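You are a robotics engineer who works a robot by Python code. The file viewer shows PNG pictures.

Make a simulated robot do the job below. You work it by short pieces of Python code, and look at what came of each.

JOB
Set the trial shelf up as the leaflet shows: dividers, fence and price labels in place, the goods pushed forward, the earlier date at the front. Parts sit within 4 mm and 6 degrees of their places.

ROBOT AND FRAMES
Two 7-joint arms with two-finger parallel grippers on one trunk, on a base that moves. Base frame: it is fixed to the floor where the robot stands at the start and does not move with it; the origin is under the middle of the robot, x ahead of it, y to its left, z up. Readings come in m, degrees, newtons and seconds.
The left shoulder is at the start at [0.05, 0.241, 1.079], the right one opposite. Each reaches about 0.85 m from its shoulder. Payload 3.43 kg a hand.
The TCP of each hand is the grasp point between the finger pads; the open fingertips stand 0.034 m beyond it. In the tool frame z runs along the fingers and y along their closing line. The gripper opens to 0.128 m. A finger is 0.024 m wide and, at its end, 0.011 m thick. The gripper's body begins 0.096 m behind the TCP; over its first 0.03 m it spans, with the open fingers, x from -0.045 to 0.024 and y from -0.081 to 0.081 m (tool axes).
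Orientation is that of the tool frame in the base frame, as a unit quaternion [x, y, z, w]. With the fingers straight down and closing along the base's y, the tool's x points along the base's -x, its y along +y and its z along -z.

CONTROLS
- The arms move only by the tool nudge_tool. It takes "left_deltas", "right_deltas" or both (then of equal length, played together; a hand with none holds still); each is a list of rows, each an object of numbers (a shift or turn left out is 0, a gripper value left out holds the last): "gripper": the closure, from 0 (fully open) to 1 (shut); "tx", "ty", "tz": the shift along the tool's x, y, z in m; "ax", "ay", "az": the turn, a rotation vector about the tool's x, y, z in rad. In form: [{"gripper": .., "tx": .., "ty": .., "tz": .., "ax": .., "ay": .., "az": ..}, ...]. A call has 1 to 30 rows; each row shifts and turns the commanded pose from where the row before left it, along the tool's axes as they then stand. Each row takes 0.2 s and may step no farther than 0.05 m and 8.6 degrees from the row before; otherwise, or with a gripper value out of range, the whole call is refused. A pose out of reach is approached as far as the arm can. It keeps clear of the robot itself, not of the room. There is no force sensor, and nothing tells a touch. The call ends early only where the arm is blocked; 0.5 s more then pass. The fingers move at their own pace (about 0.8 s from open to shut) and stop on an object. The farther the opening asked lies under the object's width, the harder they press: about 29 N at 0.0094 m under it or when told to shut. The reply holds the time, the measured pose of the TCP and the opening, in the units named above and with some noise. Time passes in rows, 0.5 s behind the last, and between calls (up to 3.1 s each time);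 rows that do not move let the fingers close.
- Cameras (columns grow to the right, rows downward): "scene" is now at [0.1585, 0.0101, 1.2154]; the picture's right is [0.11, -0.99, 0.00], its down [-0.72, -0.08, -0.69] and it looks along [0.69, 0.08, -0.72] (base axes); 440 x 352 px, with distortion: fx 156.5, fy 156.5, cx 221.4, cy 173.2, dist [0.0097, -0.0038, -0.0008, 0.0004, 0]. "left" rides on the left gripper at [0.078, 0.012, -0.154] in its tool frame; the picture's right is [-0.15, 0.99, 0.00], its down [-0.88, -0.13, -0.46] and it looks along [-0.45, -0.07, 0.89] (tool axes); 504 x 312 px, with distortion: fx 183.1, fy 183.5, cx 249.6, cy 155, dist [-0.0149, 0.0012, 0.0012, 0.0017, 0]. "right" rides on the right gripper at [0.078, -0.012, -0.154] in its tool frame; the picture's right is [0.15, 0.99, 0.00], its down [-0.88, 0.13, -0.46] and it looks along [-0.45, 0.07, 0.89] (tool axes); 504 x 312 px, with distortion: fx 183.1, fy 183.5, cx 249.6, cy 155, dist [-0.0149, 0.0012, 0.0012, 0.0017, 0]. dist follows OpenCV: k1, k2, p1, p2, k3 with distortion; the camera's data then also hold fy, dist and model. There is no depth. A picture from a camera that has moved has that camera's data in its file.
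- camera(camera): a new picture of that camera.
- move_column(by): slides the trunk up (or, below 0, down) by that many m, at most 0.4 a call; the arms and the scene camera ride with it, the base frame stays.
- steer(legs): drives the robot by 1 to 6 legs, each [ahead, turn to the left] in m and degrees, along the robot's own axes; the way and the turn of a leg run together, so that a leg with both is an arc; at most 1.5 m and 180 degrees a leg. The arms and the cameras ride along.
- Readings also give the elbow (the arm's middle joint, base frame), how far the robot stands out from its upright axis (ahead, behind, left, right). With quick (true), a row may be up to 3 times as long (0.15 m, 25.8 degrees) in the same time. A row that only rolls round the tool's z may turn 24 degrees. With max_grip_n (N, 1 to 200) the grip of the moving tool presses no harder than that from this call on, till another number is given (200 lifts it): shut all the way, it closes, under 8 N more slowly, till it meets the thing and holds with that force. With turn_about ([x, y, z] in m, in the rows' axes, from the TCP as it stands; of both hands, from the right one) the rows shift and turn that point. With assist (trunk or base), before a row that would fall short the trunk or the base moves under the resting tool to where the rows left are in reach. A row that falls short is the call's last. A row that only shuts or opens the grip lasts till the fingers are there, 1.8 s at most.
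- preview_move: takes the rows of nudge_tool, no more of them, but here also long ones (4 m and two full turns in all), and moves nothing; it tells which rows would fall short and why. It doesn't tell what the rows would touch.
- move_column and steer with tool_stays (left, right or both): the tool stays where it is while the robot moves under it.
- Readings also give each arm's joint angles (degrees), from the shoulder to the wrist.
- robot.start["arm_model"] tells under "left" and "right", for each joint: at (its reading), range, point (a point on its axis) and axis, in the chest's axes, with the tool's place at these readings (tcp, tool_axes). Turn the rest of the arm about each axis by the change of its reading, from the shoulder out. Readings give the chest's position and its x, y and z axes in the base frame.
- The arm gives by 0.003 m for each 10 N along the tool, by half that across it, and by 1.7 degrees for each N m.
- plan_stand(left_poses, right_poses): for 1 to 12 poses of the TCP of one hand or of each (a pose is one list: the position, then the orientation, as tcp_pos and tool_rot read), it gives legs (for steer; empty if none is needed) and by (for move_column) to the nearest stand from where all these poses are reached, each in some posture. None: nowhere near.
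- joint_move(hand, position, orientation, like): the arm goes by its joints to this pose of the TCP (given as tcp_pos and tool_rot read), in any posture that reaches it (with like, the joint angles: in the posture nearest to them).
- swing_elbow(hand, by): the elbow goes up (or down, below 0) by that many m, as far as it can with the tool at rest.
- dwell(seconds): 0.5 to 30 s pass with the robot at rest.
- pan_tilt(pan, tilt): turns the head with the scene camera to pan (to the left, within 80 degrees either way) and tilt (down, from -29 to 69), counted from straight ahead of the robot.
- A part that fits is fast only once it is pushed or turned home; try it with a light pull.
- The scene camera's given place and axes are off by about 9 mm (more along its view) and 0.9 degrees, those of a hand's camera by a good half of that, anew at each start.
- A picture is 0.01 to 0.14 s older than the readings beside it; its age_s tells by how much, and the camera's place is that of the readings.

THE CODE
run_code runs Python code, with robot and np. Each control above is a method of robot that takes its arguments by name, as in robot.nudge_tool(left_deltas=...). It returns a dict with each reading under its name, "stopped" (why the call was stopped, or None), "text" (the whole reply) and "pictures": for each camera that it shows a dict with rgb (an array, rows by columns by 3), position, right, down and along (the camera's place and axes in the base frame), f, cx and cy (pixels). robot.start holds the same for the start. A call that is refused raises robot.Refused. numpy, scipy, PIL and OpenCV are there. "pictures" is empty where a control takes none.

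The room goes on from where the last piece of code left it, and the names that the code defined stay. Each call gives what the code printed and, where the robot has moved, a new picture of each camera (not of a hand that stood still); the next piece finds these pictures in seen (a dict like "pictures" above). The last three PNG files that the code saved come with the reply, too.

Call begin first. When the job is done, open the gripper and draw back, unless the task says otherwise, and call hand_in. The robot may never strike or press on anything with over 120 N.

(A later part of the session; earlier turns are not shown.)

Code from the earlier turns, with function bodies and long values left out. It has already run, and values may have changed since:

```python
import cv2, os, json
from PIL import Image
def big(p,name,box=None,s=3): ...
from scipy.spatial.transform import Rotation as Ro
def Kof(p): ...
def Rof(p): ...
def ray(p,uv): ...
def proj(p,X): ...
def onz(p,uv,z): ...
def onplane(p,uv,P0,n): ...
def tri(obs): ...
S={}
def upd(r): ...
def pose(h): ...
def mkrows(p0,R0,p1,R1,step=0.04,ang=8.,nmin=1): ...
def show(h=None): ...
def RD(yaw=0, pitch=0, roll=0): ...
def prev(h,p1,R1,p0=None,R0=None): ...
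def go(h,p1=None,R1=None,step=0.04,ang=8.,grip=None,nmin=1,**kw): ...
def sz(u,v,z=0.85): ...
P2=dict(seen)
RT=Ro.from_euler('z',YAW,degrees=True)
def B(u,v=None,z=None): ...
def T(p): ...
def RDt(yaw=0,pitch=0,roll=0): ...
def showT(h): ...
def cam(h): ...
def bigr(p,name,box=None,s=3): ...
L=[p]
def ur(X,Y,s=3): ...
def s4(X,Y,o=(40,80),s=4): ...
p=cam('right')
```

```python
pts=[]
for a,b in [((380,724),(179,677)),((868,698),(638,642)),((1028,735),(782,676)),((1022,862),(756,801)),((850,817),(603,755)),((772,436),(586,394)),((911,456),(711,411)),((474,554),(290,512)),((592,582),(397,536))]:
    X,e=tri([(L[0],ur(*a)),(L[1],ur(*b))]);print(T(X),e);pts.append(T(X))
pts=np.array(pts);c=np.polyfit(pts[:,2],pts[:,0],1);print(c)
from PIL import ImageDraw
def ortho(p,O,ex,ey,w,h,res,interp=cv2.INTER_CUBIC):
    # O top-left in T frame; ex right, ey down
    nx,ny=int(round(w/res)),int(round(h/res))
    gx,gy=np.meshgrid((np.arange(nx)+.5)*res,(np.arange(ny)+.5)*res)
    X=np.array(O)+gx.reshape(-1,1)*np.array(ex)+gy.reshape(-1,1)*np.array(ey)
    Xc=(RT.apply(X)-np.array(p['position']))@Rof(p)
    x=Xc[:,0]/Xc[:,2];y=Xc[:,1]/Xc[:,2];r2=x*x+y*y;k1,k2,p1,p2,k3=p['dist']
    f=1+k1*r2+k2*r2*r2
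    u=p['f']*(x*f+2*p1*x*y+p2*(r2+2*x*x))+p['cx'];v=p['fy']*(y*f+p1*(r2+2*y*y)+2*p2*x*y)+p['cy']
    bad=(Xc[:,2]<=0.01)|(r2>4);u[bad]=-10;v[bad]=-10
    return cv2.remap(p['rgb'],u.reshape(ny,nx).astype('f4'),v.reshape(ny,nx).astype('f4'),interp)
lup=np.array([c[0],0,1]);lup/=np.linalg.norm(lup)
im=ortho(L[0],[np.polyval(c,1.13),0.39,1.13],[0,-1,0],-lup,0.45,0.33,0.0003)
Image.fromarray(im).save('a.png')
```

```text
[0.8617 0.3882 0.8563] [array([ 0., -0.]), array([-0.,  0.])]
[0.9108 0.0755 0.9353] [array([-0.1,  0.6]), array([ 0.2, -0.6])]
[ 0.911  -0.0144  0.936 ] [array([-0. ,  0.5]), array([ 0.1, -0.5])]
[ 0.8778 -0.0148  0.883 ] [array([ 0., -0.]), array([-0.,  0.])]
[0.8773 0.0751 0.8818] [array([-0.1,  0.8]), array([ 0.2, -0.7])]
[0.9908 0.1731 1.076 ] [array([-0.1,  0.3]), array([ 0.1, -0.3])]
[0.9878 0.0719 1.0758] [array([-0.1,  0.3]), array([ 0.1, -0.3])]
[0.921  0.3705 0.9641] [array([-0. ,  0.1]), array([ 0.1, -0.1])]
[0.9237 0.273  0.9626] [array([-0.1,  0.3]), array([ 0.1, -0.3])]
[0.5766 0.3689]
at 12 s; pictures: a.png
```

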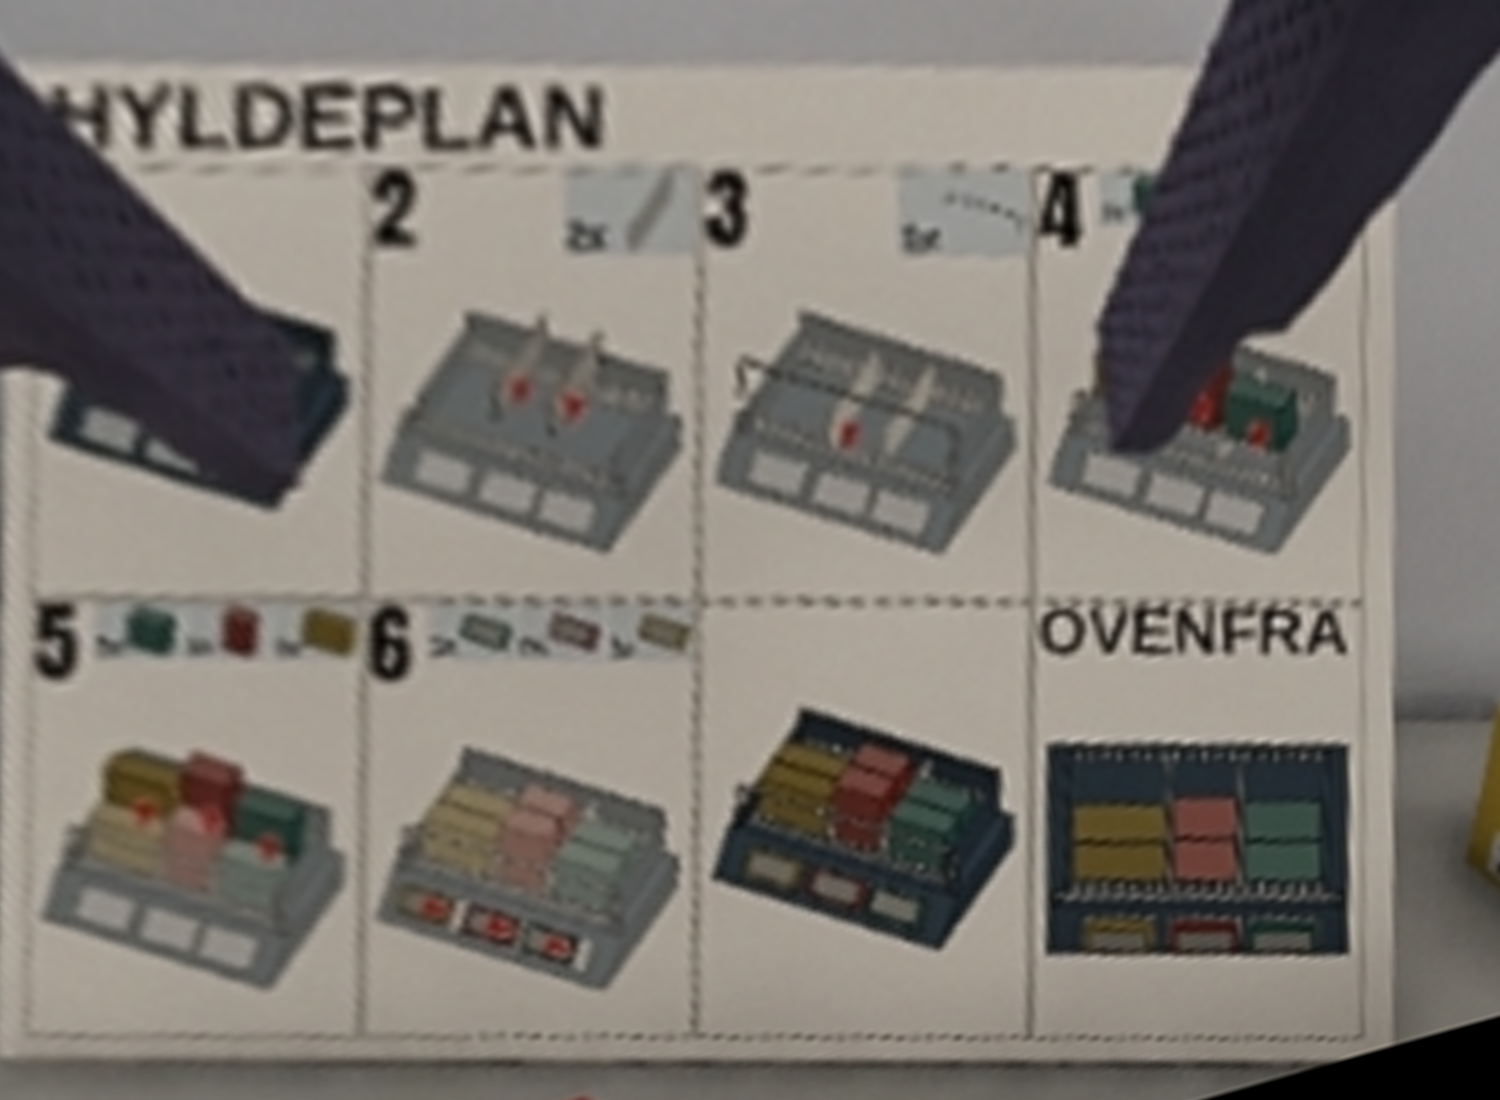

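```python
CAMOFF={'right':np.array([0.078,-0.012,-0.154]),'left':np.array([0.078,0.012,-0.154])}
def tcp4cam(h,cT,R): return B(cT)-R.apply(CAMOFF[h])
ln=np.array([-1,0,c[0]]);ln/=np.linalg.norm(ln);lp=np.array([np.polyval(c,0.91),0.03,0.91])
R=Ro.from_rotvec(B(np.cross(-ln,[0,1,0]))*np.radians(32))*RDt(0,58)
print(T(R.apply([0,0,1])))
cT=lp+ln*0.195+lup*0.02
pt=tcp4cam('right',cT,R);tip=T(pt+R.apply([0,0,0.034]))
print(cT,T(pt),tip,(tip-lp)@ln)
print(prev('right',pt,R))
```

```text
[ 0.7165  0.5296 -0.4541]
[0.7346 0.03   1.0247] [0.8804 0.1232 1.0243] [0.9048 0.1412 1.0089] 0.03967881999210553
every row is in reach
at 12 s; pictures: scene
```

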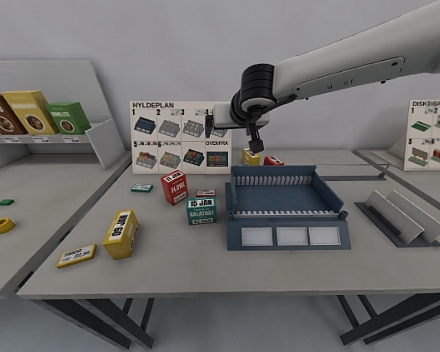

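```python
def grip(h,g,n=1,**kw):
    r=upd(robot.nudge_tool(**{h+'_deltas':[{'gripper':float(g)}]+[{}]*(n-1)},**kw)); return S[h+'_grip_width']
grip('right',0.95)
go('right',pt,R,step=0.025)
showT('right')
def camavg(h,n=4):
    ps=[cam(h) for i in range(n)]
    p=dict(ps[-1]);p['rgb']=np.mean([q['rgb'].astype('f4') for q in ps],0).round().astype('u1')
    for k in('position','right','down','along'): p[k]=np.mean([q[k] for q in ps],0)
    return p
p=camavg('right');L.append(p)
im=ortho(p,[np.polyval(c,0.97),0.19,0.97],[0,-1,0],-lup,0.23,0.14,0.00015)
Image.fromarray(im).save('a.png')
```

```text
right T [0.8811 0.1212 1.0243] x [-0.527 -0.021 -0.85 ] z [ 0.717  0.526 -0.458] w 0.0061 q [104.3, -4.2, -110.6, 45.2, -84.5, 24.2, -140.4] el [ 0.488 -0.202  1.148] chestz 1.0788
at 15 s; pictures: scene, right, a.png
```

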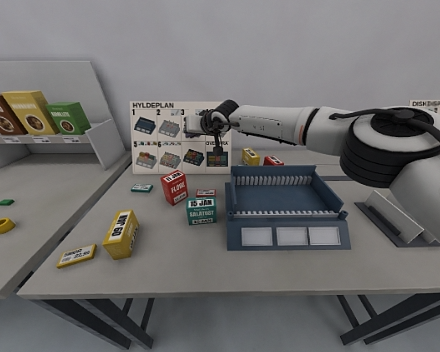

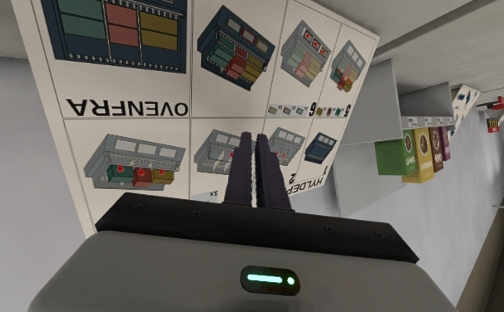

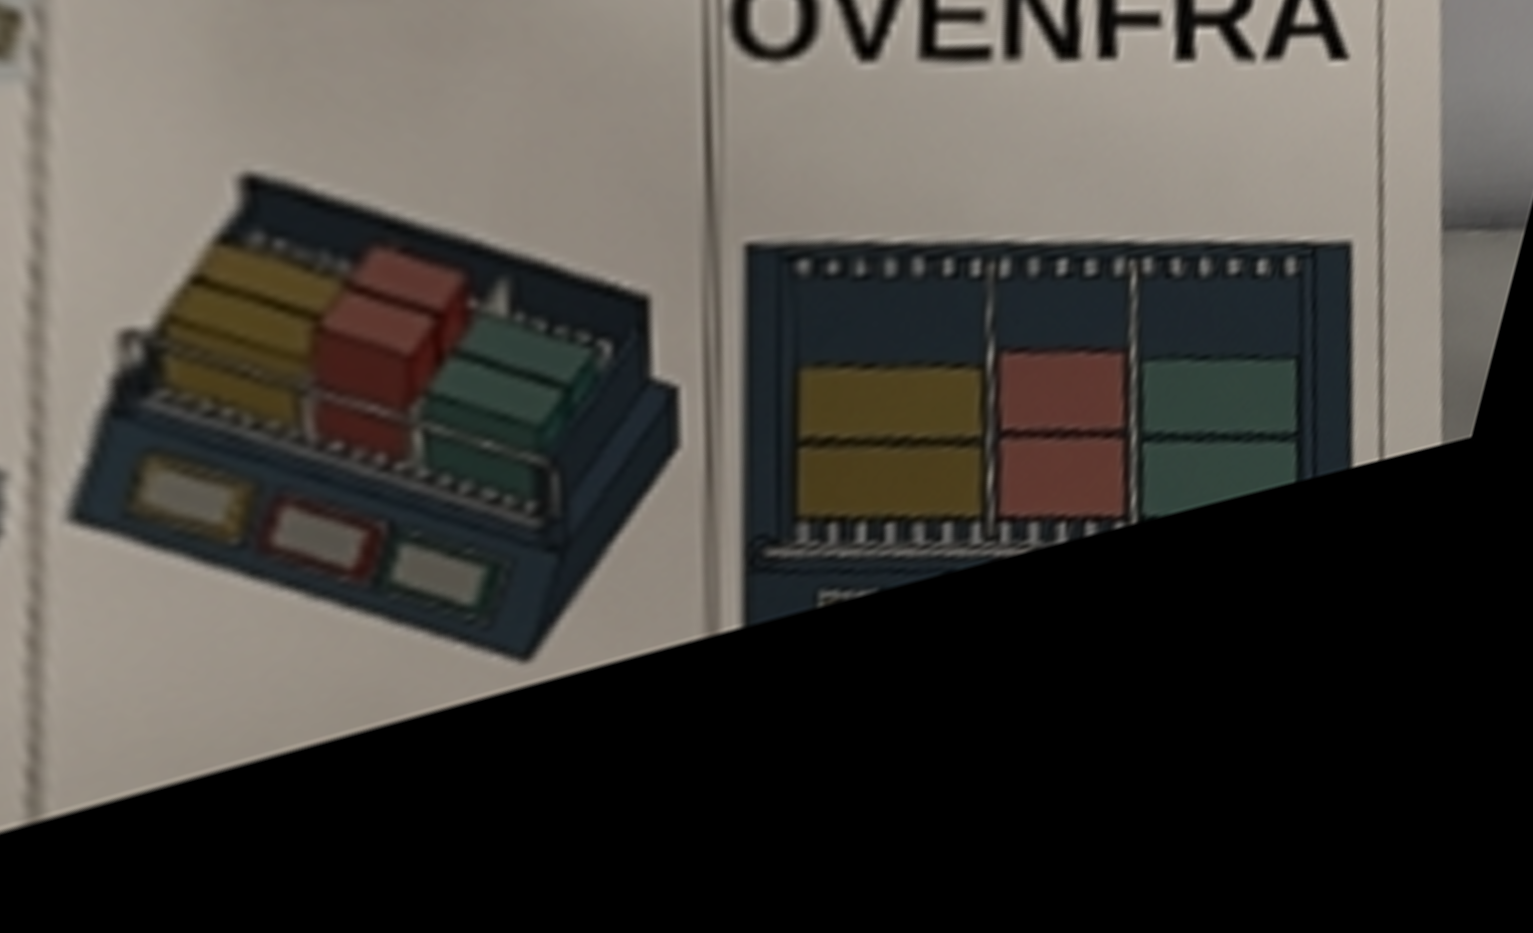

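```python
im=ortho(L[2],[np.polyval(c,1.09),0.19,1.09],[0,-1,0],-lup,0.23,0.14,0.00015)
Image.fromarray(im).save('b.png')
R=Ro.from_rotvec(B(np.cross(-ln,[0,1,0]))*np.radians(30))*RDt(0,49)
pt=tcp4cam('right',cT,R);tip=T(pt+R.apply([0,0,0.034]))
print(cT,T(pt),tip,(tip-lp)@ln)
go('right',pt,R,step=0.02,ang=4)
p=camavg('right');L.append(p)
im=ortho(p,[np.polyval(c,0.97),0.19,0.97],[0,-1,0],-lup,0.23,0.14,0.00015)
Image.fromarray(im).save('a.png')
```

```text
[0.7346 0.03   1.0247] [0.8776 0.1234 0.9967] [0.8994 0.1401 0.9766] 0.02826860204898498
at 16 s; pictures: scene, right, b.png, a.png
```

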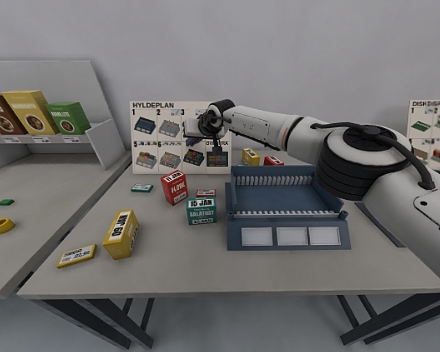

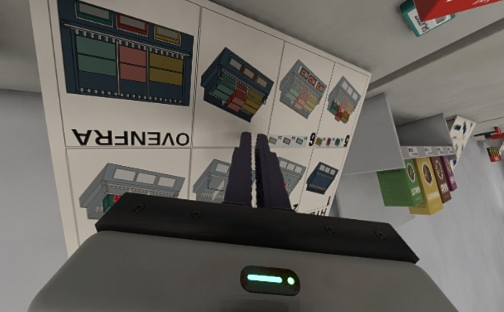

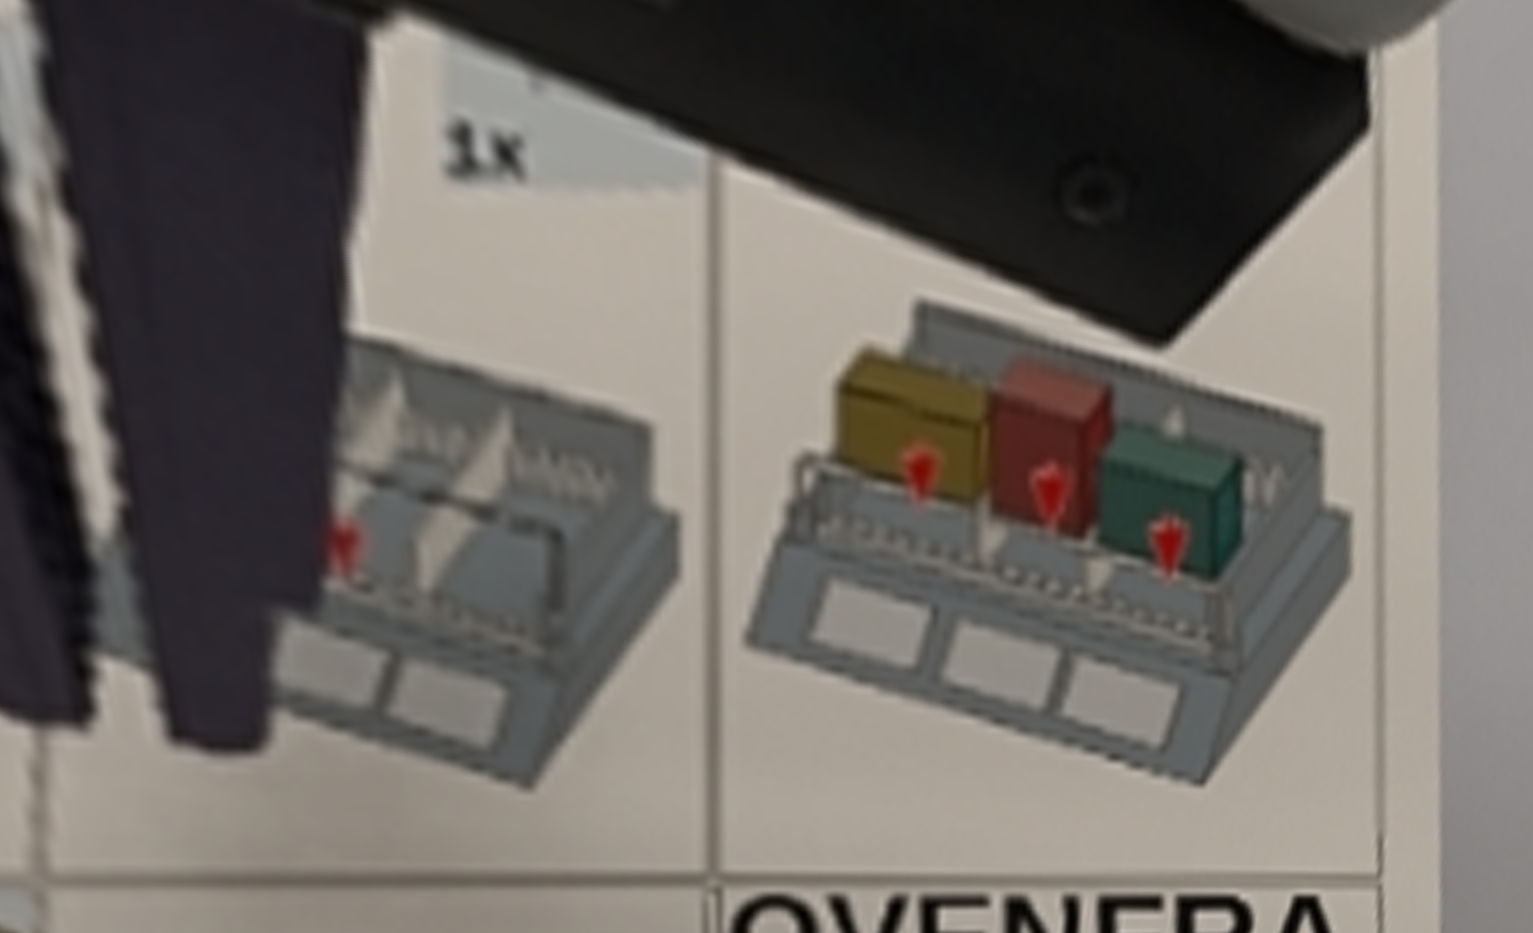

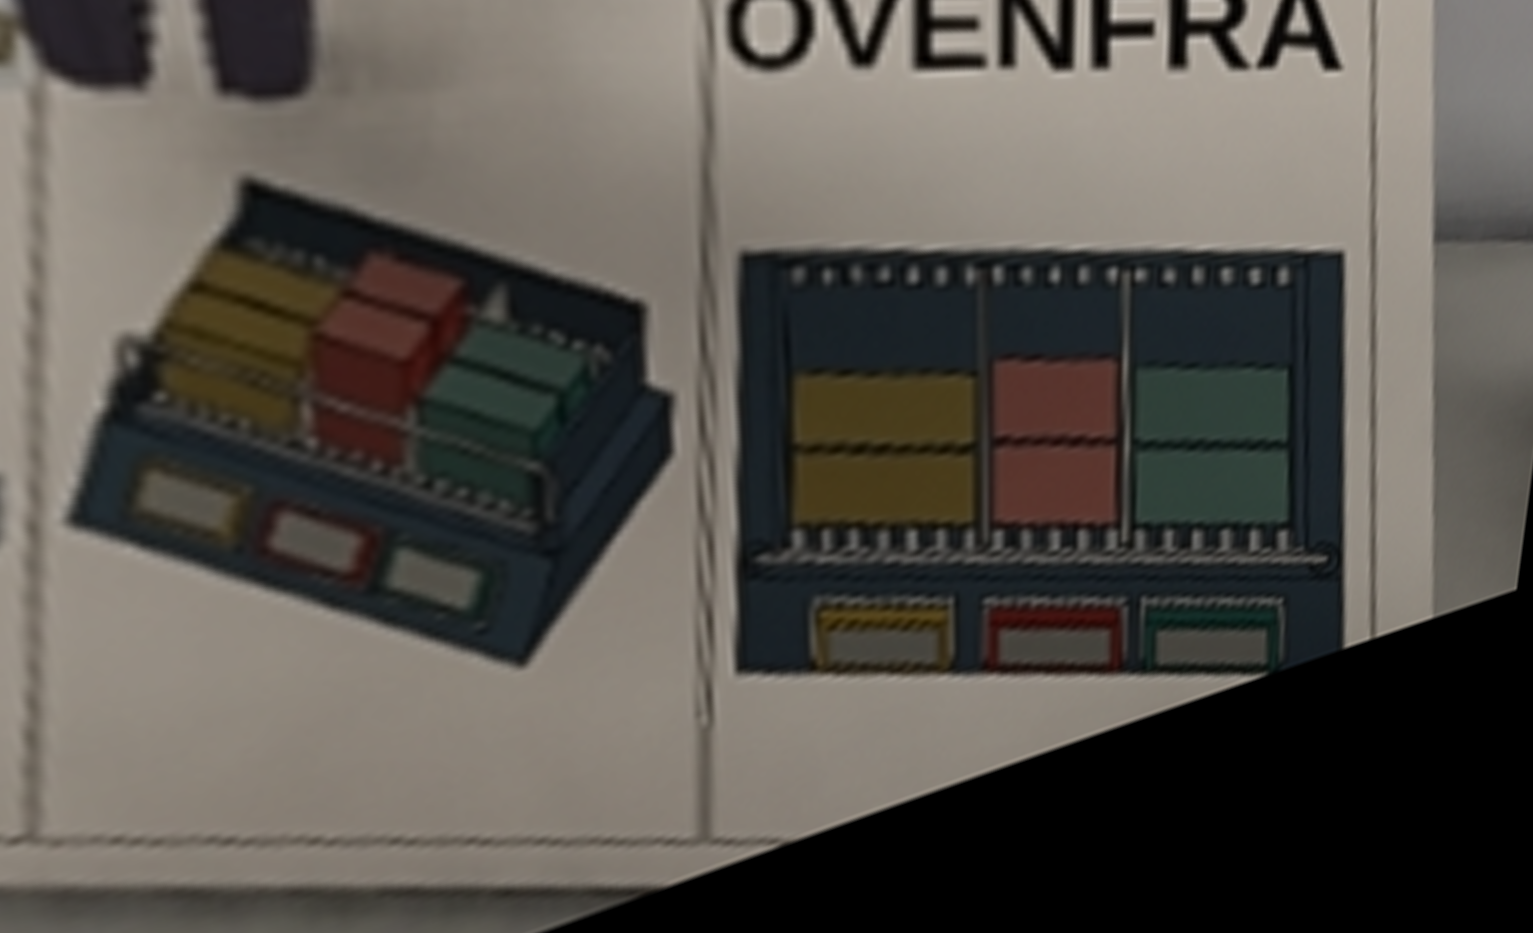

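```python
cT2=lp+ln*0.20+lup*0.055+np.array([0,0.09,0])
R=Ro.from_rotvec(B(np.cross(-ln,[0,1,0]))*np.radians(45))*RDt(0,52)
pt=tcp4cam('right',cT2,R);tip=T(pt+R.apply([0,0,0.034]))
print(cT2,T(pt),tip,(tip-lp)@ln)
t=prev('right',pt,R);print(t)
if 'every' in t:
    go('right',pt,R,step=0.02,ang=4)
    p=camavg('right');L.append(p)
    im=ortho(p,[np.polyval(c,1.10),0.39,1.10],[0,-1,0],-lup,0.33,0.27,0.00025)
    Image.fromarray(im).save('a.png')
showT('right')
```

```text
[0.7478 0.12   1.0575] [0.8684 0.244  1.0523] [0.8866 0.2678 1.0363] 0.06914560265968397
right hand would fall short: row 1, 2, 3 (row 1: the arm would meet the robot's body; short by 0.009 m and 1.0 degrees; no clear posture reaches the last pose from here; it does with the base 0.1 m ahead and 0.0 to the left; with assist the robot looks for a place from which the rows are in reach)
right T [0.8777 0.1238 0.9944] x [-0.634 -0.097 -0.767] z [ 0.64   0.491 -0.591] w 0.0061 q [100.2, -9.7, -104.0, 32.7, -76.0, 36.5, -156.4] el [ 0.488 -0.172  1.126] chestz 1.0788
at 16 s; pictures: scene
```

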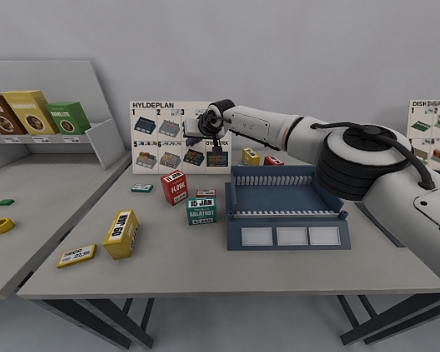

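```python
ims=[ortho(q,[np.polyval(c,0.98),0.385,0.98],[0,-1,0],-lup,0.21,0.13,0.0003) for q in L[:4]]
Image.fromarray(np.vstack([np.hstack(ims[:2]),np.hstack(ims[2:])])).save('a.png')
go('right',B(0.78,0.03,1.08),RDt(10,45))
go('right',B(0.62,-0.17,1.06),RDt(0,0),grip=0)
showT('right')
p=camavg('right');V=[p];bigr(p,'b.png')
```

```text
off by [ 0.0004 -0.0025  0.0018] 0.27987976125164776
right T [ 0.621  -0.1678  1.0589] x [-1.     0.     0.002] z [-0.002  0.    -1.   ] w 0.1275 q [132.3, 27.4, -115.0, 80.9, -53.3, 93.7, -134.1] el [ 0.402 -0.372  1.264] chestz 1.0795
at 20 s; pictures: scene, right, a.png, b.png
```

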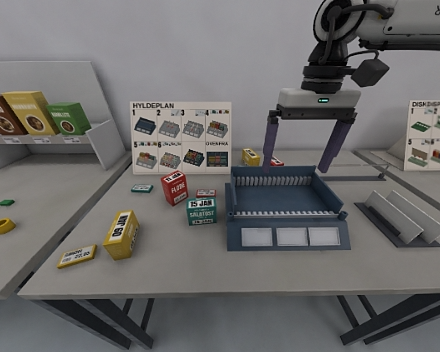

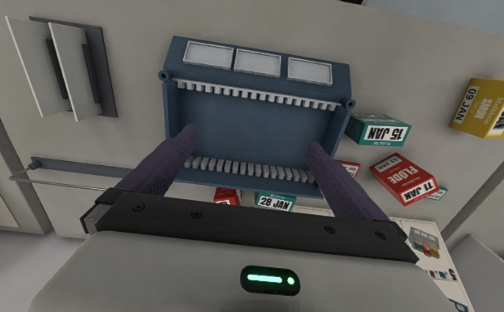

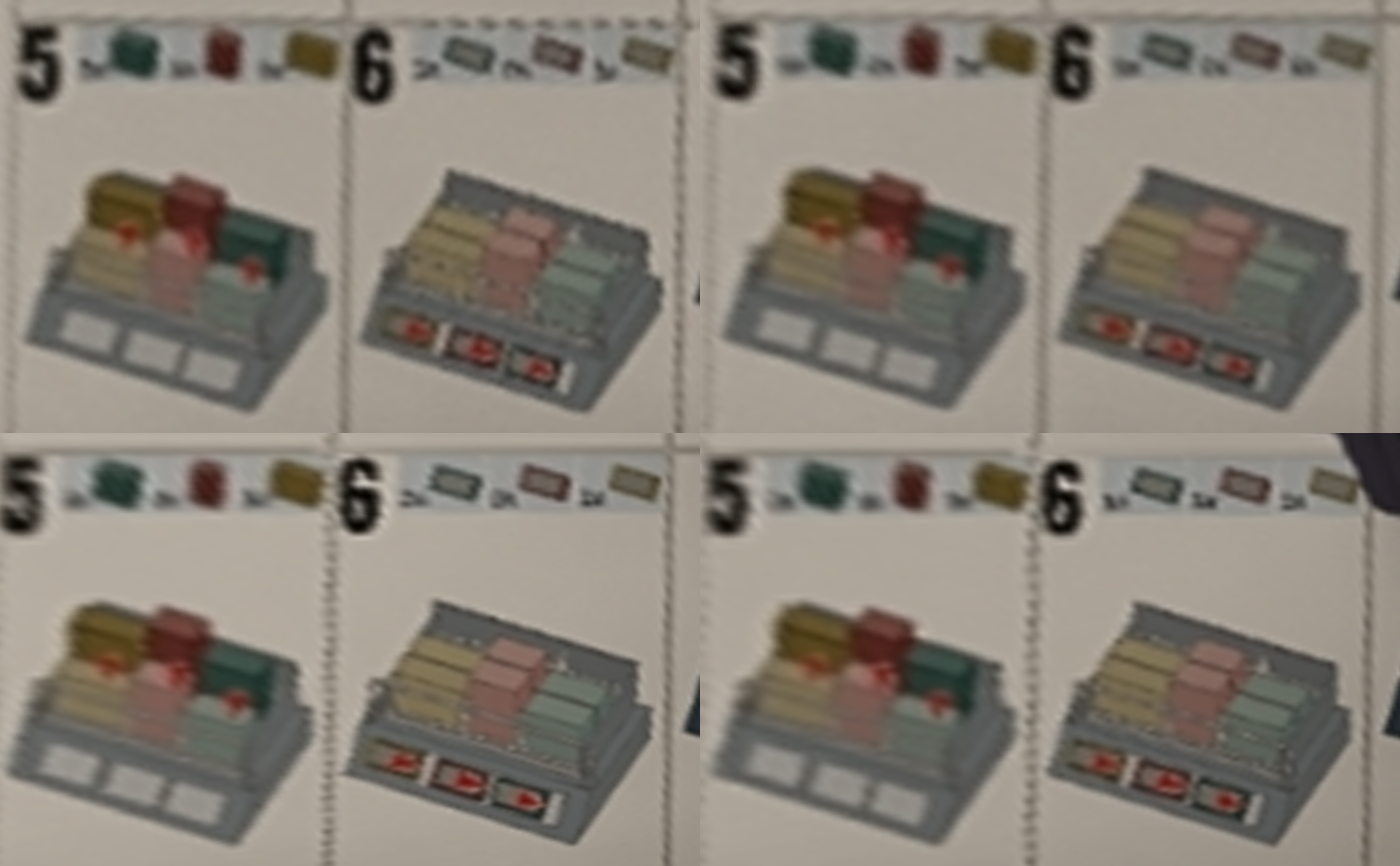

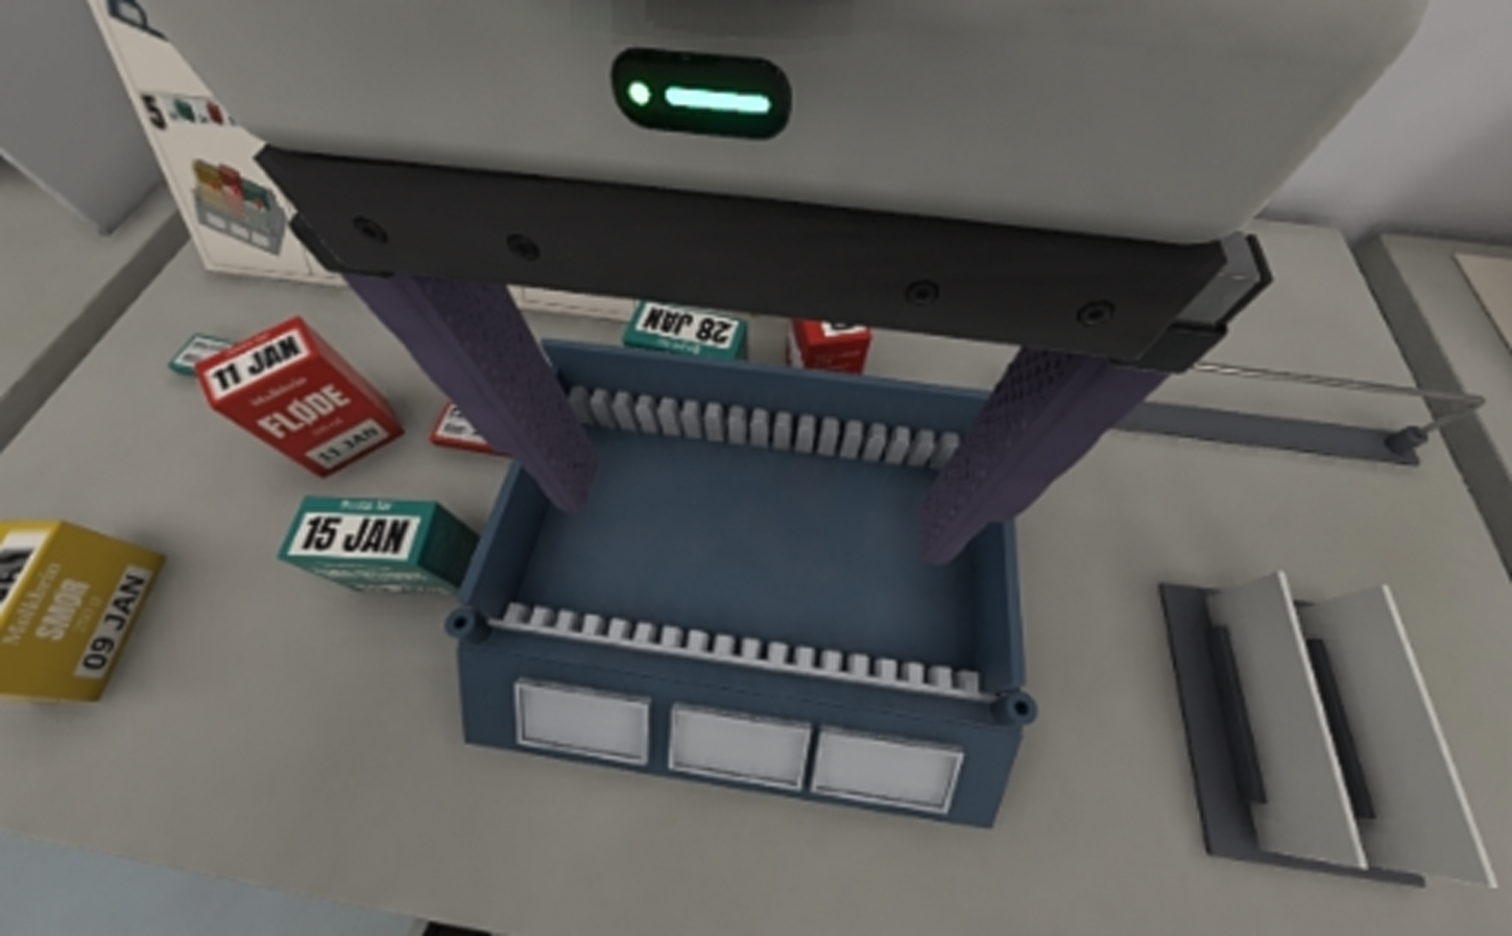

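```python
def snap(h,n=3):
    p=camavg(h,n);p['hand']=h;p['tcp']=pose(h);p['w']=S[h+'_grip_width'];return p
V[0]['hand']='right';V[0]['tcp']=pose('right')
def tour(h,views,V):
    for (u,v,z,y,pi,ro) in views:
        t=prev(h,B(u,v,z),RDt(y,pi,ro))
        if 'every' not in t: print((u,v,z,y,pi,ro),t[:200]);continue
        go(h,B(u,v,z),RDt(y,pi,ro)); upd(robot.dwell(seconds=0.5)); V.append(snap(h))
tour('right',[(0.70,-0.17,1.04,0,0,0),(0.66,-0.12,1.04,30,10,0),(0.62,-0.17,1.03,0,30,0),(0.66,-0.03,1.05,0,10,-25),(0.64,-0.22,1.04,-45,0,0),(0.62,-0.25,1.04,-90,0,0),(0.66,-0.28,1.04,-10,10,25),(0.66,-0.48,1.03,0,0,0),(0.78,-0.48,1.04,0,20,0)],V)
def sheet(ps,name,cols=3,rot=True):
    ims=[(q['rgb'][::-1,::-1] if rot else q['rgb']) for q in ps]
    while len(ims)%cols: ims.append(np.zeros_like(ims[0]))
    Image.fromarray(np.vstack([np.hstack(ims[i:i+cols]) for i in range(0,len(ims),cols)])).save(name)
sheet(V[1:],'a.png');print(len(V));showT('right')
```

```text
off by [ 0.0022 -0.0018 -0.0013] 0.16704385786129947
off by [-0.0031 -0.0008  0.0012] 0.4350166977509521
off by [-0.0003 -0.0007  0.0041] 0.26889322934458887
(0.66, -0.48, 1.03, 0, 0, 0) right hand would fall short: row 4 (row 4: joint 7 at its end (1 is at the shoulder); short by 0.021 m and 3.0 degrees; another posture of the arm reaches the last pose; with assist the robot looks fo
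(0.78, -0.48, 1.04, 0, 20, 0) right hand would fall short: row 4, 5 (row 4: joint 7 at its end (1 is at the shoulder); short by 0.009 m and 1.0 degrees; another posture of the arm reaches the last pose; with assist the robot looks
8
right T [ 0.6597 -0.2802  1.0384] x [-0.969  0.172 -0.175] z [ 0.23   0.385 -0.894] w 0.1275 q [124.5, 57.3, -107.7, 87.2, -58.9, 79.5, -143.3] el [ 0.34  -0.495  1.178] chestz 1.0793
at 34 s; pictures: scene, right, a.png
```

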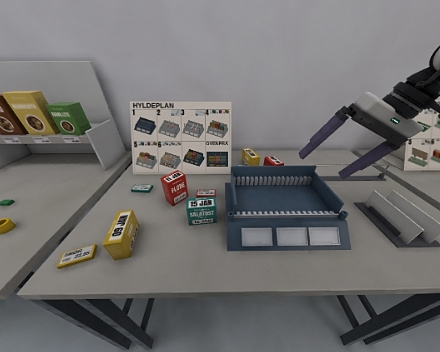

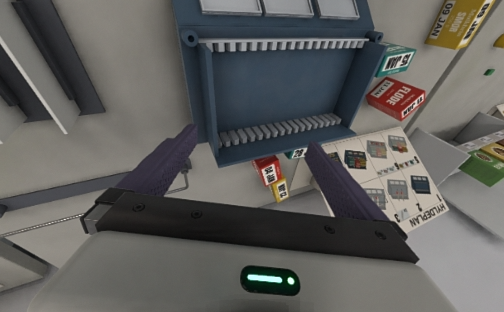

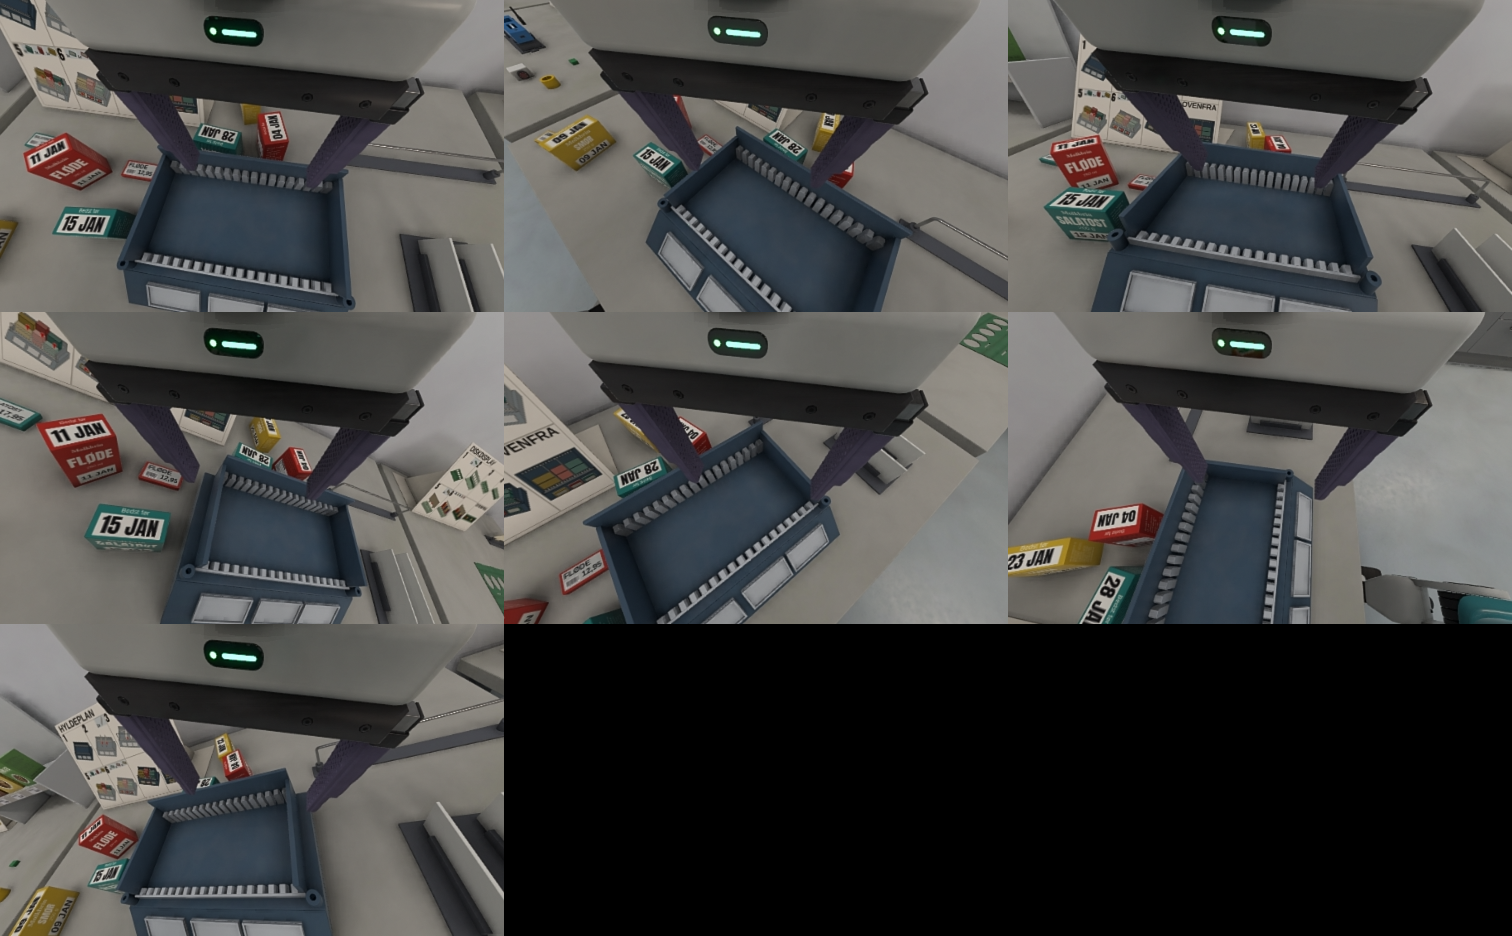

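```python
for i in range(5):
    upd(robot.dwell(seconds=0.5));p=cam('right');tp,R=pose('right')
    print(tp,S['right_tool_rot'],p['position'],R.inv().apply(p['position']-tp),p['along'],S['robot x, y, heading'],S['chest position'])
for q in V:
    tp,R=q['tcp'];print(R.inv().apply(q['position']-tp),R.inv().apply(q['along']),R.inv().apply(q['right']))
```

```text
[ 0.7026 -0.1417  1.0385] [-0.032, 0.973, 0.215, 0.083] [ 0.6049 -0.2192  1.1593] [ 0.0771 -0.0108 -0.1552] [ 0.5687  0.4497 -0.6887] [0.1344, 0.026, 11.3] [0.137, 0.0274, 1.0793]
[ 0.7026 -0.1417  1.0385] [-0.032, 0.973, 0.215, 0.083] [ 0.6049 -0.2192  1.1593] [ 0.0771 -0.0108 -0.1552] [ 0.5687  0.4497 -0.6888] [0.1344, 0.026, 11.3] [0.137, 0.0274, 1.0793]
[ 0.7026 -0.1418  1.0385] [-0.032, 0.973, 0.215, 0.083] [ 0.6049 -0.2192  1.1593] [ 0.0771 -0.0107 -0.1552] [ 0.5687  0.4497 -0.6888] [0.1344, 0.026, 11.3] [0.137, 0.0274, 1.0793]
[ 0.7026 -0.1418  1.0385] [-0.032, 0.973, 0.215, 0.083] [ 0.6049 -0.2192  1.1593] [ 0.0771 -0.0107 -0.1552] [ 0.5687  0.4497 -0.6888] [0.1344, 0.026, 11.3] [0.137, 0.0274, 1.0793]
[ 0.7026 -0.1418  1.0385] [-0.032, 0.973, 0.215, 0.083] [ 0.6049 -0.2192  1.1593] [ 0.0771 -0.0107 -0.1552] [ 0.5687  0.4497 -0.6888] [0.1344, 0.026, 11.3] [0.137, 0.0274, 1.0793]
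[ 0.076  -0.0112 -0.155 ] [-0.4512  0.0667  0.8899] [ 0.1462  0.9893 -0.0001]
[ 0.0754 -0.0118 -0.1556] [-0.4509  0.0677  0.89  ] [ 0.1461  0.9892 -0.0013]
[ 0.0765 -0.0124 -0.1542] [-0.4508  0.0673  0.89  ] [ 0.1467  0.9892 -0.0003]
[ 0.0771 -0.0097 -0.1555] [-0.4505  0.0681  0.8902] [ 0.1461  0.9892 -0.0017]
[ 0.0779 -0.0117 -0.153 ] [-0.4522  0.0654  0.8895] [0.146  0.9893 0.0014]
[ 0.0777 -0.0118 -0.1553] [-0.4497  0.0673  0.8906] [0.1494 0.9889 0.0007]
[ 0.0777 -0.0112 -0.1533] [-0.4513  0.069   0.8897] [ 0.1465  0.9891 -0.0023]
[ 0.077  -0.0108 -0.1552] [-0.4508  0.0676  0.8901] [ 0.1452  0.9894 -0.0015]
at 37 s; pictures: scene
```

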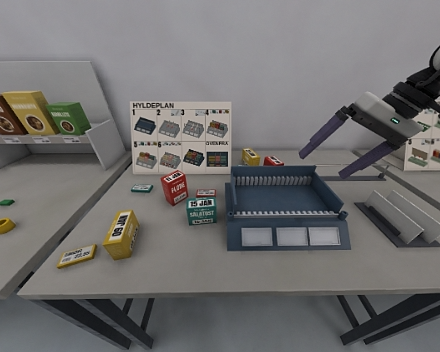

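```python
from scipy.optimize import least_squares
from scipy.sparse import lil_matrix
def gmask(p):
    m=np.full((312,504),255,'u1')
    if p.get('hand','right')=='right':
        cv2.fillPoly(m,[np.array([(20,312),(75,215),(100,182),(185,118),(202,122),(202,150),(172,195),(325,208),(300,160),(305,137),(322,140),(400,218),(425,260),(485,312)])],0)
        if p.get('w',0.128)<0.1: cv2.fillPoly(m,[np.array([(150,210),(180,120),(330,125),(350,215)])],0)
    else:
        cv2.fillPoly(m,[np.array([(45,312),(70,265),(100,222),(175,140),(195,140),(200,165),(170,222),(335,200),(302,145),(302,122),(325,122),(400,190),(430,205),(435,245),(490,312)])],0)
        if p.get('w',0.128)<0.1: cv2.fillPoly(m,[np.array([(150,230),(180,120),(330,120),(350,215)])],0)
    return m
for q in L: q['hand']='right'
for q in L[2:]: q['w']=0.006
sift=cv2.SIFT_create(contrastThreshold=0.02)
def feats(p):
    g=cv2.cvtColor(p['rgb'],cv2.COLOR_RGB2GRAY);g=cv2.resize(g,None,fx=2,fy=2,interpolation=cv2.INTER_CUBIC)
    m=cv2.resize(gmask(p),None,fx=2,fy=2,interpolation=cv2.INTER_NEAREST)
    k,d=sift.detectAndCompute(g,m)
    uv=(np.array([x.pt for x in k])-0.25+0.5)/2-0.5
    d=np.sqrt(d/d.sum(1,keepdims=True))
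    return uv,d
def rays(p,uv):
    x=cv2.undistortPoints(np.array(uv,float).reshape(-1,1,2),Kof(p),np.array(p['dist'],float))[:,0]
    d=np.c_[x,np.ones(len(x))]@Rof(p).T;return d/np.linalg.norm(d,axis=1,keepdims=True)
def matches(VV,thr=0.03):
    F=[feats(q) for q in VV];D=[rays(q,f[0]) for q,f in zip(VV,F)];M=[]
    for i in range(len(VV)):
        for j in range(i+1,len(VV)):
            b=VV[j]['position']-VV[i]['position']
            if np.linalg.norm(b)<0.02: continue
            dist=np.sqrt(np.maximum(2-2*F[i][1]@F[j][1].T,0))
            o=np.argsort(dist,1)[:,:2];a=np.arange(len(dist))
            ok=(dist[a,o[:,0]]<0.8*dist[a,o[:,1]])&(dist.argmin(0)[o[:,0]]==a)
            n=np.cross(D[i],b);n/=np.linalg.norm(n,axis=1,keepdims=True)
            e=np.abs((n*D[j][o[:,0]]).sum(1));ok&=e<thr
            for k in a[ok]: M.append((i,j,F[i][0][k],F[j][0][o[k,0]]))
    return M
VV=V+L
M=matches(VV);print(len(M))
import collections;print(collections.Counter((m[0],m[1]) for m in M))
```

```text
3416
Counter({(8, 9): 416, (0, 1): 248, (8, 11): 165, (8, 10): 154, (9, 11): 154, (9, 10): 146, (0, 2): 136, (1, 2): 127, (0, 7): 114, (1, 5): 111, (1, 7): 96, (0, 4): 90, (1, 4): 88, (2, 7): 86, (0, 3): 83, (1, 3): 82, (4, 5): 79, (5, 6): 71, (3, 7): 68, (0, 5): 58, (3, 8): 55, (5, 8): 55, (2, 4): 54, (3, 4): 52, (3, 9): 49, (7, 10): 49, (7, 9): 47, (7, 8): 44, (4, 9): 43, (4, 6): 38, (7, 11): 38, (5, 9): 29, (0, 6): 21, (3, 5): 21, (3, 11): 21, (1, 8): 20, (4, 7): 20, (4, 8): 19, (2, 3): 18, (3, 10): 14, (2, 6): 13, (5, 7): 13, (3, 6): 11, (0, 8): 10, (1, 9): 10, (1, 11): 10, (2, 8): 8, (4, 11): 8, (1, 10): 7, (4, 10): 7, (6, 8): 6, (6, 9): 6, (0, 9): 5, (5, 11): 5, (0, 10): 4, (0, 11): 3, (2, 9): 3, (6, 7): 3, (6, 10): 2, (2, 11): 1, (5, 10): 1, (6, 11): 1})
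at 37 s; pictures: none, as the robot has not moved
```

```python
def tracks(M,minlen=3):
    par={}
    def f(a):
        while par.setdefault(a,a)!=a: a=par[a]
        return a
    for i,j,a,b in M:
        ka=(i,round(a[0],1),round(a[1],1));kb=(j,round(b[0],1),round(b[1],1));par[f(ka)]=f(kb)
    G=collections.defaultdict(list)
    for k in list(par):G[f(k)].append(k)
    return [g for g in G.values() if len(g)>=minlen and len({k[0] for k in g})==len(g)]
def ortn(R):
    u,s,vt=np.linalg.svd(R);return u@vt
def BA(VV,TR,x0=np.zeros(6),free=None,poses=None,iters=3,verbose=True):
    C0=np.array([q['position'] for q in VV]) if poses is None else poses[0]
    R0=np.array([ortn(Rof(q)) for q in VV]) if poses is None else poses[1]
    vi=np.array([k[0] for g in TR for k in g]);ti=np.array([t for t,g in enumerate(TR) for k in g])
    uv=np.array([k[1:] for g in TR for k in g])
    xn=cv2.undistortPoints(uv.reshape(-1,1,2),Kof(VV[0]),np.array(VV[0]['dist'],float))[:,0]
    w=np.ones(len(vi));nv=len(VV)
    def res(x,full=False):
        dR=Ro.from_rotvec(x[3:6]).as_matrix();Rr=R0@dR;C=C0+R0@x[:3]
        if free: 
            y=x[6:].reshape(nv,6);C=C+y[:,:3];Rr=Ro.from_rotvec(y[:,3:]).as_matrix()@Rr
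        d=np.einsum('nij,nj->ni',Rr[vi],np.c_[xn,np.ones(len(xn))]);d/=np.linalg.norm(d,axis=1,keepdims=True)
        Mm=(np.eye(3)-d[:,:,None]*d[:,None,:])*(w[:,None,None]+1e-6)
        A=np.zeros((len(TR),3,3));b=np.zeros((len(TR),3));np.add.at(A,ti,Mm);np.add.at(b,ti,np.einsum('nij,nj->ni',Mm,C[vi]))
        X=np.linalg.solve(A+1e-12*np.eye(3),b[...,None])[...,0]
        Xc=np.einsum('nji,nj->ni',Rr[vi],X[ti]-C[vi]);e=(Xc[:,:2]/Xc[:,2:]-xn)*183
        if full:return e,X,Xc
        pr=np.r_[x[:3]/0.004,x[3:6]/0.008]*0.5
        if free: pr=np.r_[pr,(y/np.array([free[0]]*3+[free[1]]*3)).ravel()*0.5]
        return np.r_[(e*w[:,None]).ravel(),pr]
    x=np.r_[x0,np.zeros(nv*6)] if free else x0.copy()
    for it,th in enumerate([6,2,1.2,1.0][:iters+1]):
        e,X,Xc=res(x,True);bad=(np.linalg.norm(e,axis=1)>th)|(Xc[:,2]<0.05)
        bt=np.zeros(len(TR),bool);bt[ti[bad]]=True;w=(~bt[ti]).astype(float)
        r=least_squares(res,x,loss='soft_l1',f_scale=0.5,x_scale=0.003);x=r.x
    e,X,Xc=res(x,True);rms=np.sqrt((e[w>0]**2).mean())
    if verbose: print('n',int(w.sum()),'of',len(w),'rms',rms,'t',x[:3]*1000,'r',np.degrees(x[3:6]),'sd',np.sqrt(np.diag(np.linalg.inv(r.jac.T@r.jac)))[:6]*rms*1000)
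    return x,X[~bt]
TR=tracks(M);print(len(TR))
x1,X1=BA(VV,TR)
x2,X2=BA(VV,TR,x1,free=(0.001,0.002));print((x2[6:].reshape(-1,6)*1000).round(2))
for q in V:
    tp,R=q['tcp'];print((tp+R.apply([0.0775,-0.0117,-0.1543])-q['position'])*1000)
```

```text
559
n 1355 of 2099 rms 0.32064786652076177 t [ -0.555   -1.9652 -10.946 ] r [-0.3727 -0.4034 -0.3921] sd [0.1193 0.1169 0.097  0.2309 0.2471 0.2248]
n 1579 of 2099 rms 0.20803358989016266 t [ -2.1504  -2.1469 -10.4339] r [-0.4224 -0.2714 -0.1475] sd [0.3276 0.3373 0.3344 0.6483 0.588  0.6771]
[[-0.77  0.3   0.44  0.09  0.71  0.05]
 [-0.56 -0.14 -0.34  0.22  0.21  1.45]
 [ 0.5   0.09  0.01 -0.84 -0.09  0.4 ]
 [-0.   -0.72 -0.27 -0.84 -1.06 -0.16]
 [-0.09  0.97  0.63  0.05  0.62 -0.13]
 [ 0.61  0.6  -0.26 -0.94 -0.81 -2.17]
 [-0.24 -0.17 -0.18  0.11  0.12 -0.15]
 [ 0.03 -0.09 -0.2  -0.81  0.29  0.17]
 [ 0.13  0.31  0.16  0.17  0.35  0.13]
 [ 0.52 -0.33 -0.69  0.37  1.07  0.55]
 [-0.07  0.1   0.43  1.68 -0.5  -1.  ]
 [-0.09 -0.95  0.29  0.44 -0.62  0.92]]
[-1.361  -0.8034 -0.6485]
[-2.0454 -0.35   -1.31  ]
[-1.224  -0.0967 -0.1086]
[ 0.7195 -1.9267 -1.2583]
[0.0372 0.5542 1.2107]
[ 0.2859 -0.0057 -1.0339]
[-0.4116 -0.3193  0.9542]
[-0.3087 -0.4742 -1.2779]
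at 37 s; pictures: none, as the robot has not moved
```

```python
HE={'right':x2[:6].copy(),'left':np.zeros(6),'scene':np.zeros(6)}
def fix(p,h=None,y=None):
    h=h or p['hand'];x=HE[h];q=dict(p);R0=ortn(Rof(p));R=R0@Ro.from_rotvec(x[3:]).as_matrix();C=p['position']+R0@x[:3]
    if y is not None: C=C+y[:3];R=Ro.from_rotvec(y[3:]).as_matrix()@R
    q['position']=C;q['right'],q['down'],q['along']=R.T;return q
VF=[fix(q,y=y) for q,y in zip(VV,x2[6:].reshape(-1,6))]
def ov(p,name,segs=(),pts=(),box=None,s=4,rot=True,grid=False,frame='T',ret=False):
    H,W=p['rgb'].shape[:2]
    box=box or (0,0,W,H);box=[int(max(0,box[0])),int(max(0,box[1])),int(min(W,box[2])),int(min(H,box[3]))]
    im=cv2.resize(p['rgb'][box[1]:box[3],box[0]:box[2]],None,fx=s,fy=s,interpolation=cv2.INTER_CUBIC)
    h,w=im.shape[:2]
    if rot: im=np.ascontiguousarray(im[::-1,::-1])
    def px(uv):
        a=(np.atleast_2d(uv)-box[:2]+0.5)*s-0.5
        return np.array([w-1,h-1])-a if rot else a
    f=(lambda X:RT.apply(np.array(X,float))) if frame=='T' else (lambda X:np.array(X,float))
    for sg in segs:
        col=sg[2] if len(sg)>2 else (0,255,0)
        a=px(proj(p,f(np.linspace(sg[0],sg[1],8))))
        if np.abs(a).max()<1e4: cv2.polylines(im,[np.round(a*16).astype('i4')],False,col,1,cv2.LINE_AA,4)
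    for X in pts:
        a=px(proj(p,f(X)))[0]
        if np.abs(a).max()<1e4: cv2.circle(im,tuple(np.round(a*16).astype(int).tolist()),40,(255,0,0),-1,cv2.LINE_AA,4)
    global LAST
    LAST=dict(p=p,box=box,s=s,rot=rot,w=w,h=h)
    if name: 
        Image.fromarray(im).save(name);CROPS[name]=LAST
    if ret: return im
CROPS={}
def ob(name,X,Y):
    c=CROPS[name] if isinstance(name,str) else name
    if c['rot']: X,Y=c['w']-1-X,c['h']-1-Y
    return c['p'],((X+0.5)/c['s']-0.5+c['box'][0],(Y+0.5)/c['s']-0.5+c['box'][1])
def boxsegs(c,sz,R=None,col=(0,255,0)):
    c=np.array(c,float);h=np.array(sz)/2;R=R or Ro.identity();out=[]
    import itertools
    for s in itertools.product([-1,1],repeat=3):
        for k in range(3):
            if s[k]<0:
                t=list(s);t[k]=1;out.append((c+R.apply(h*s),c+R.apply(h*t),col))
    return out
def toolT(p):
    tp,R=p['tcp'];return T(tp),RT.inv()*R
def fingersegs(p):
    tp,R=toolT(p);w=p['w'];o=[]
    for sgn in(-1,1): o+=boxsegs(tp+R.apply([0,sgn*(w/2+0.0055),0.017]),[0.024,0.011,0.034],R,(255,255,0))
    return o
VF[0]['w']=0.1275
ov(VF[0],'a.png',fingersegs(VF[0]),box=(130,90,380,230),s=6)
q=dict(VV[0]);q['w']=0.1275
ov(q,'b.png',fingersegs(q),box=(130,90,380,230),s=6)
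```

```text
at 37 s; pictures: a.png, b.png
```

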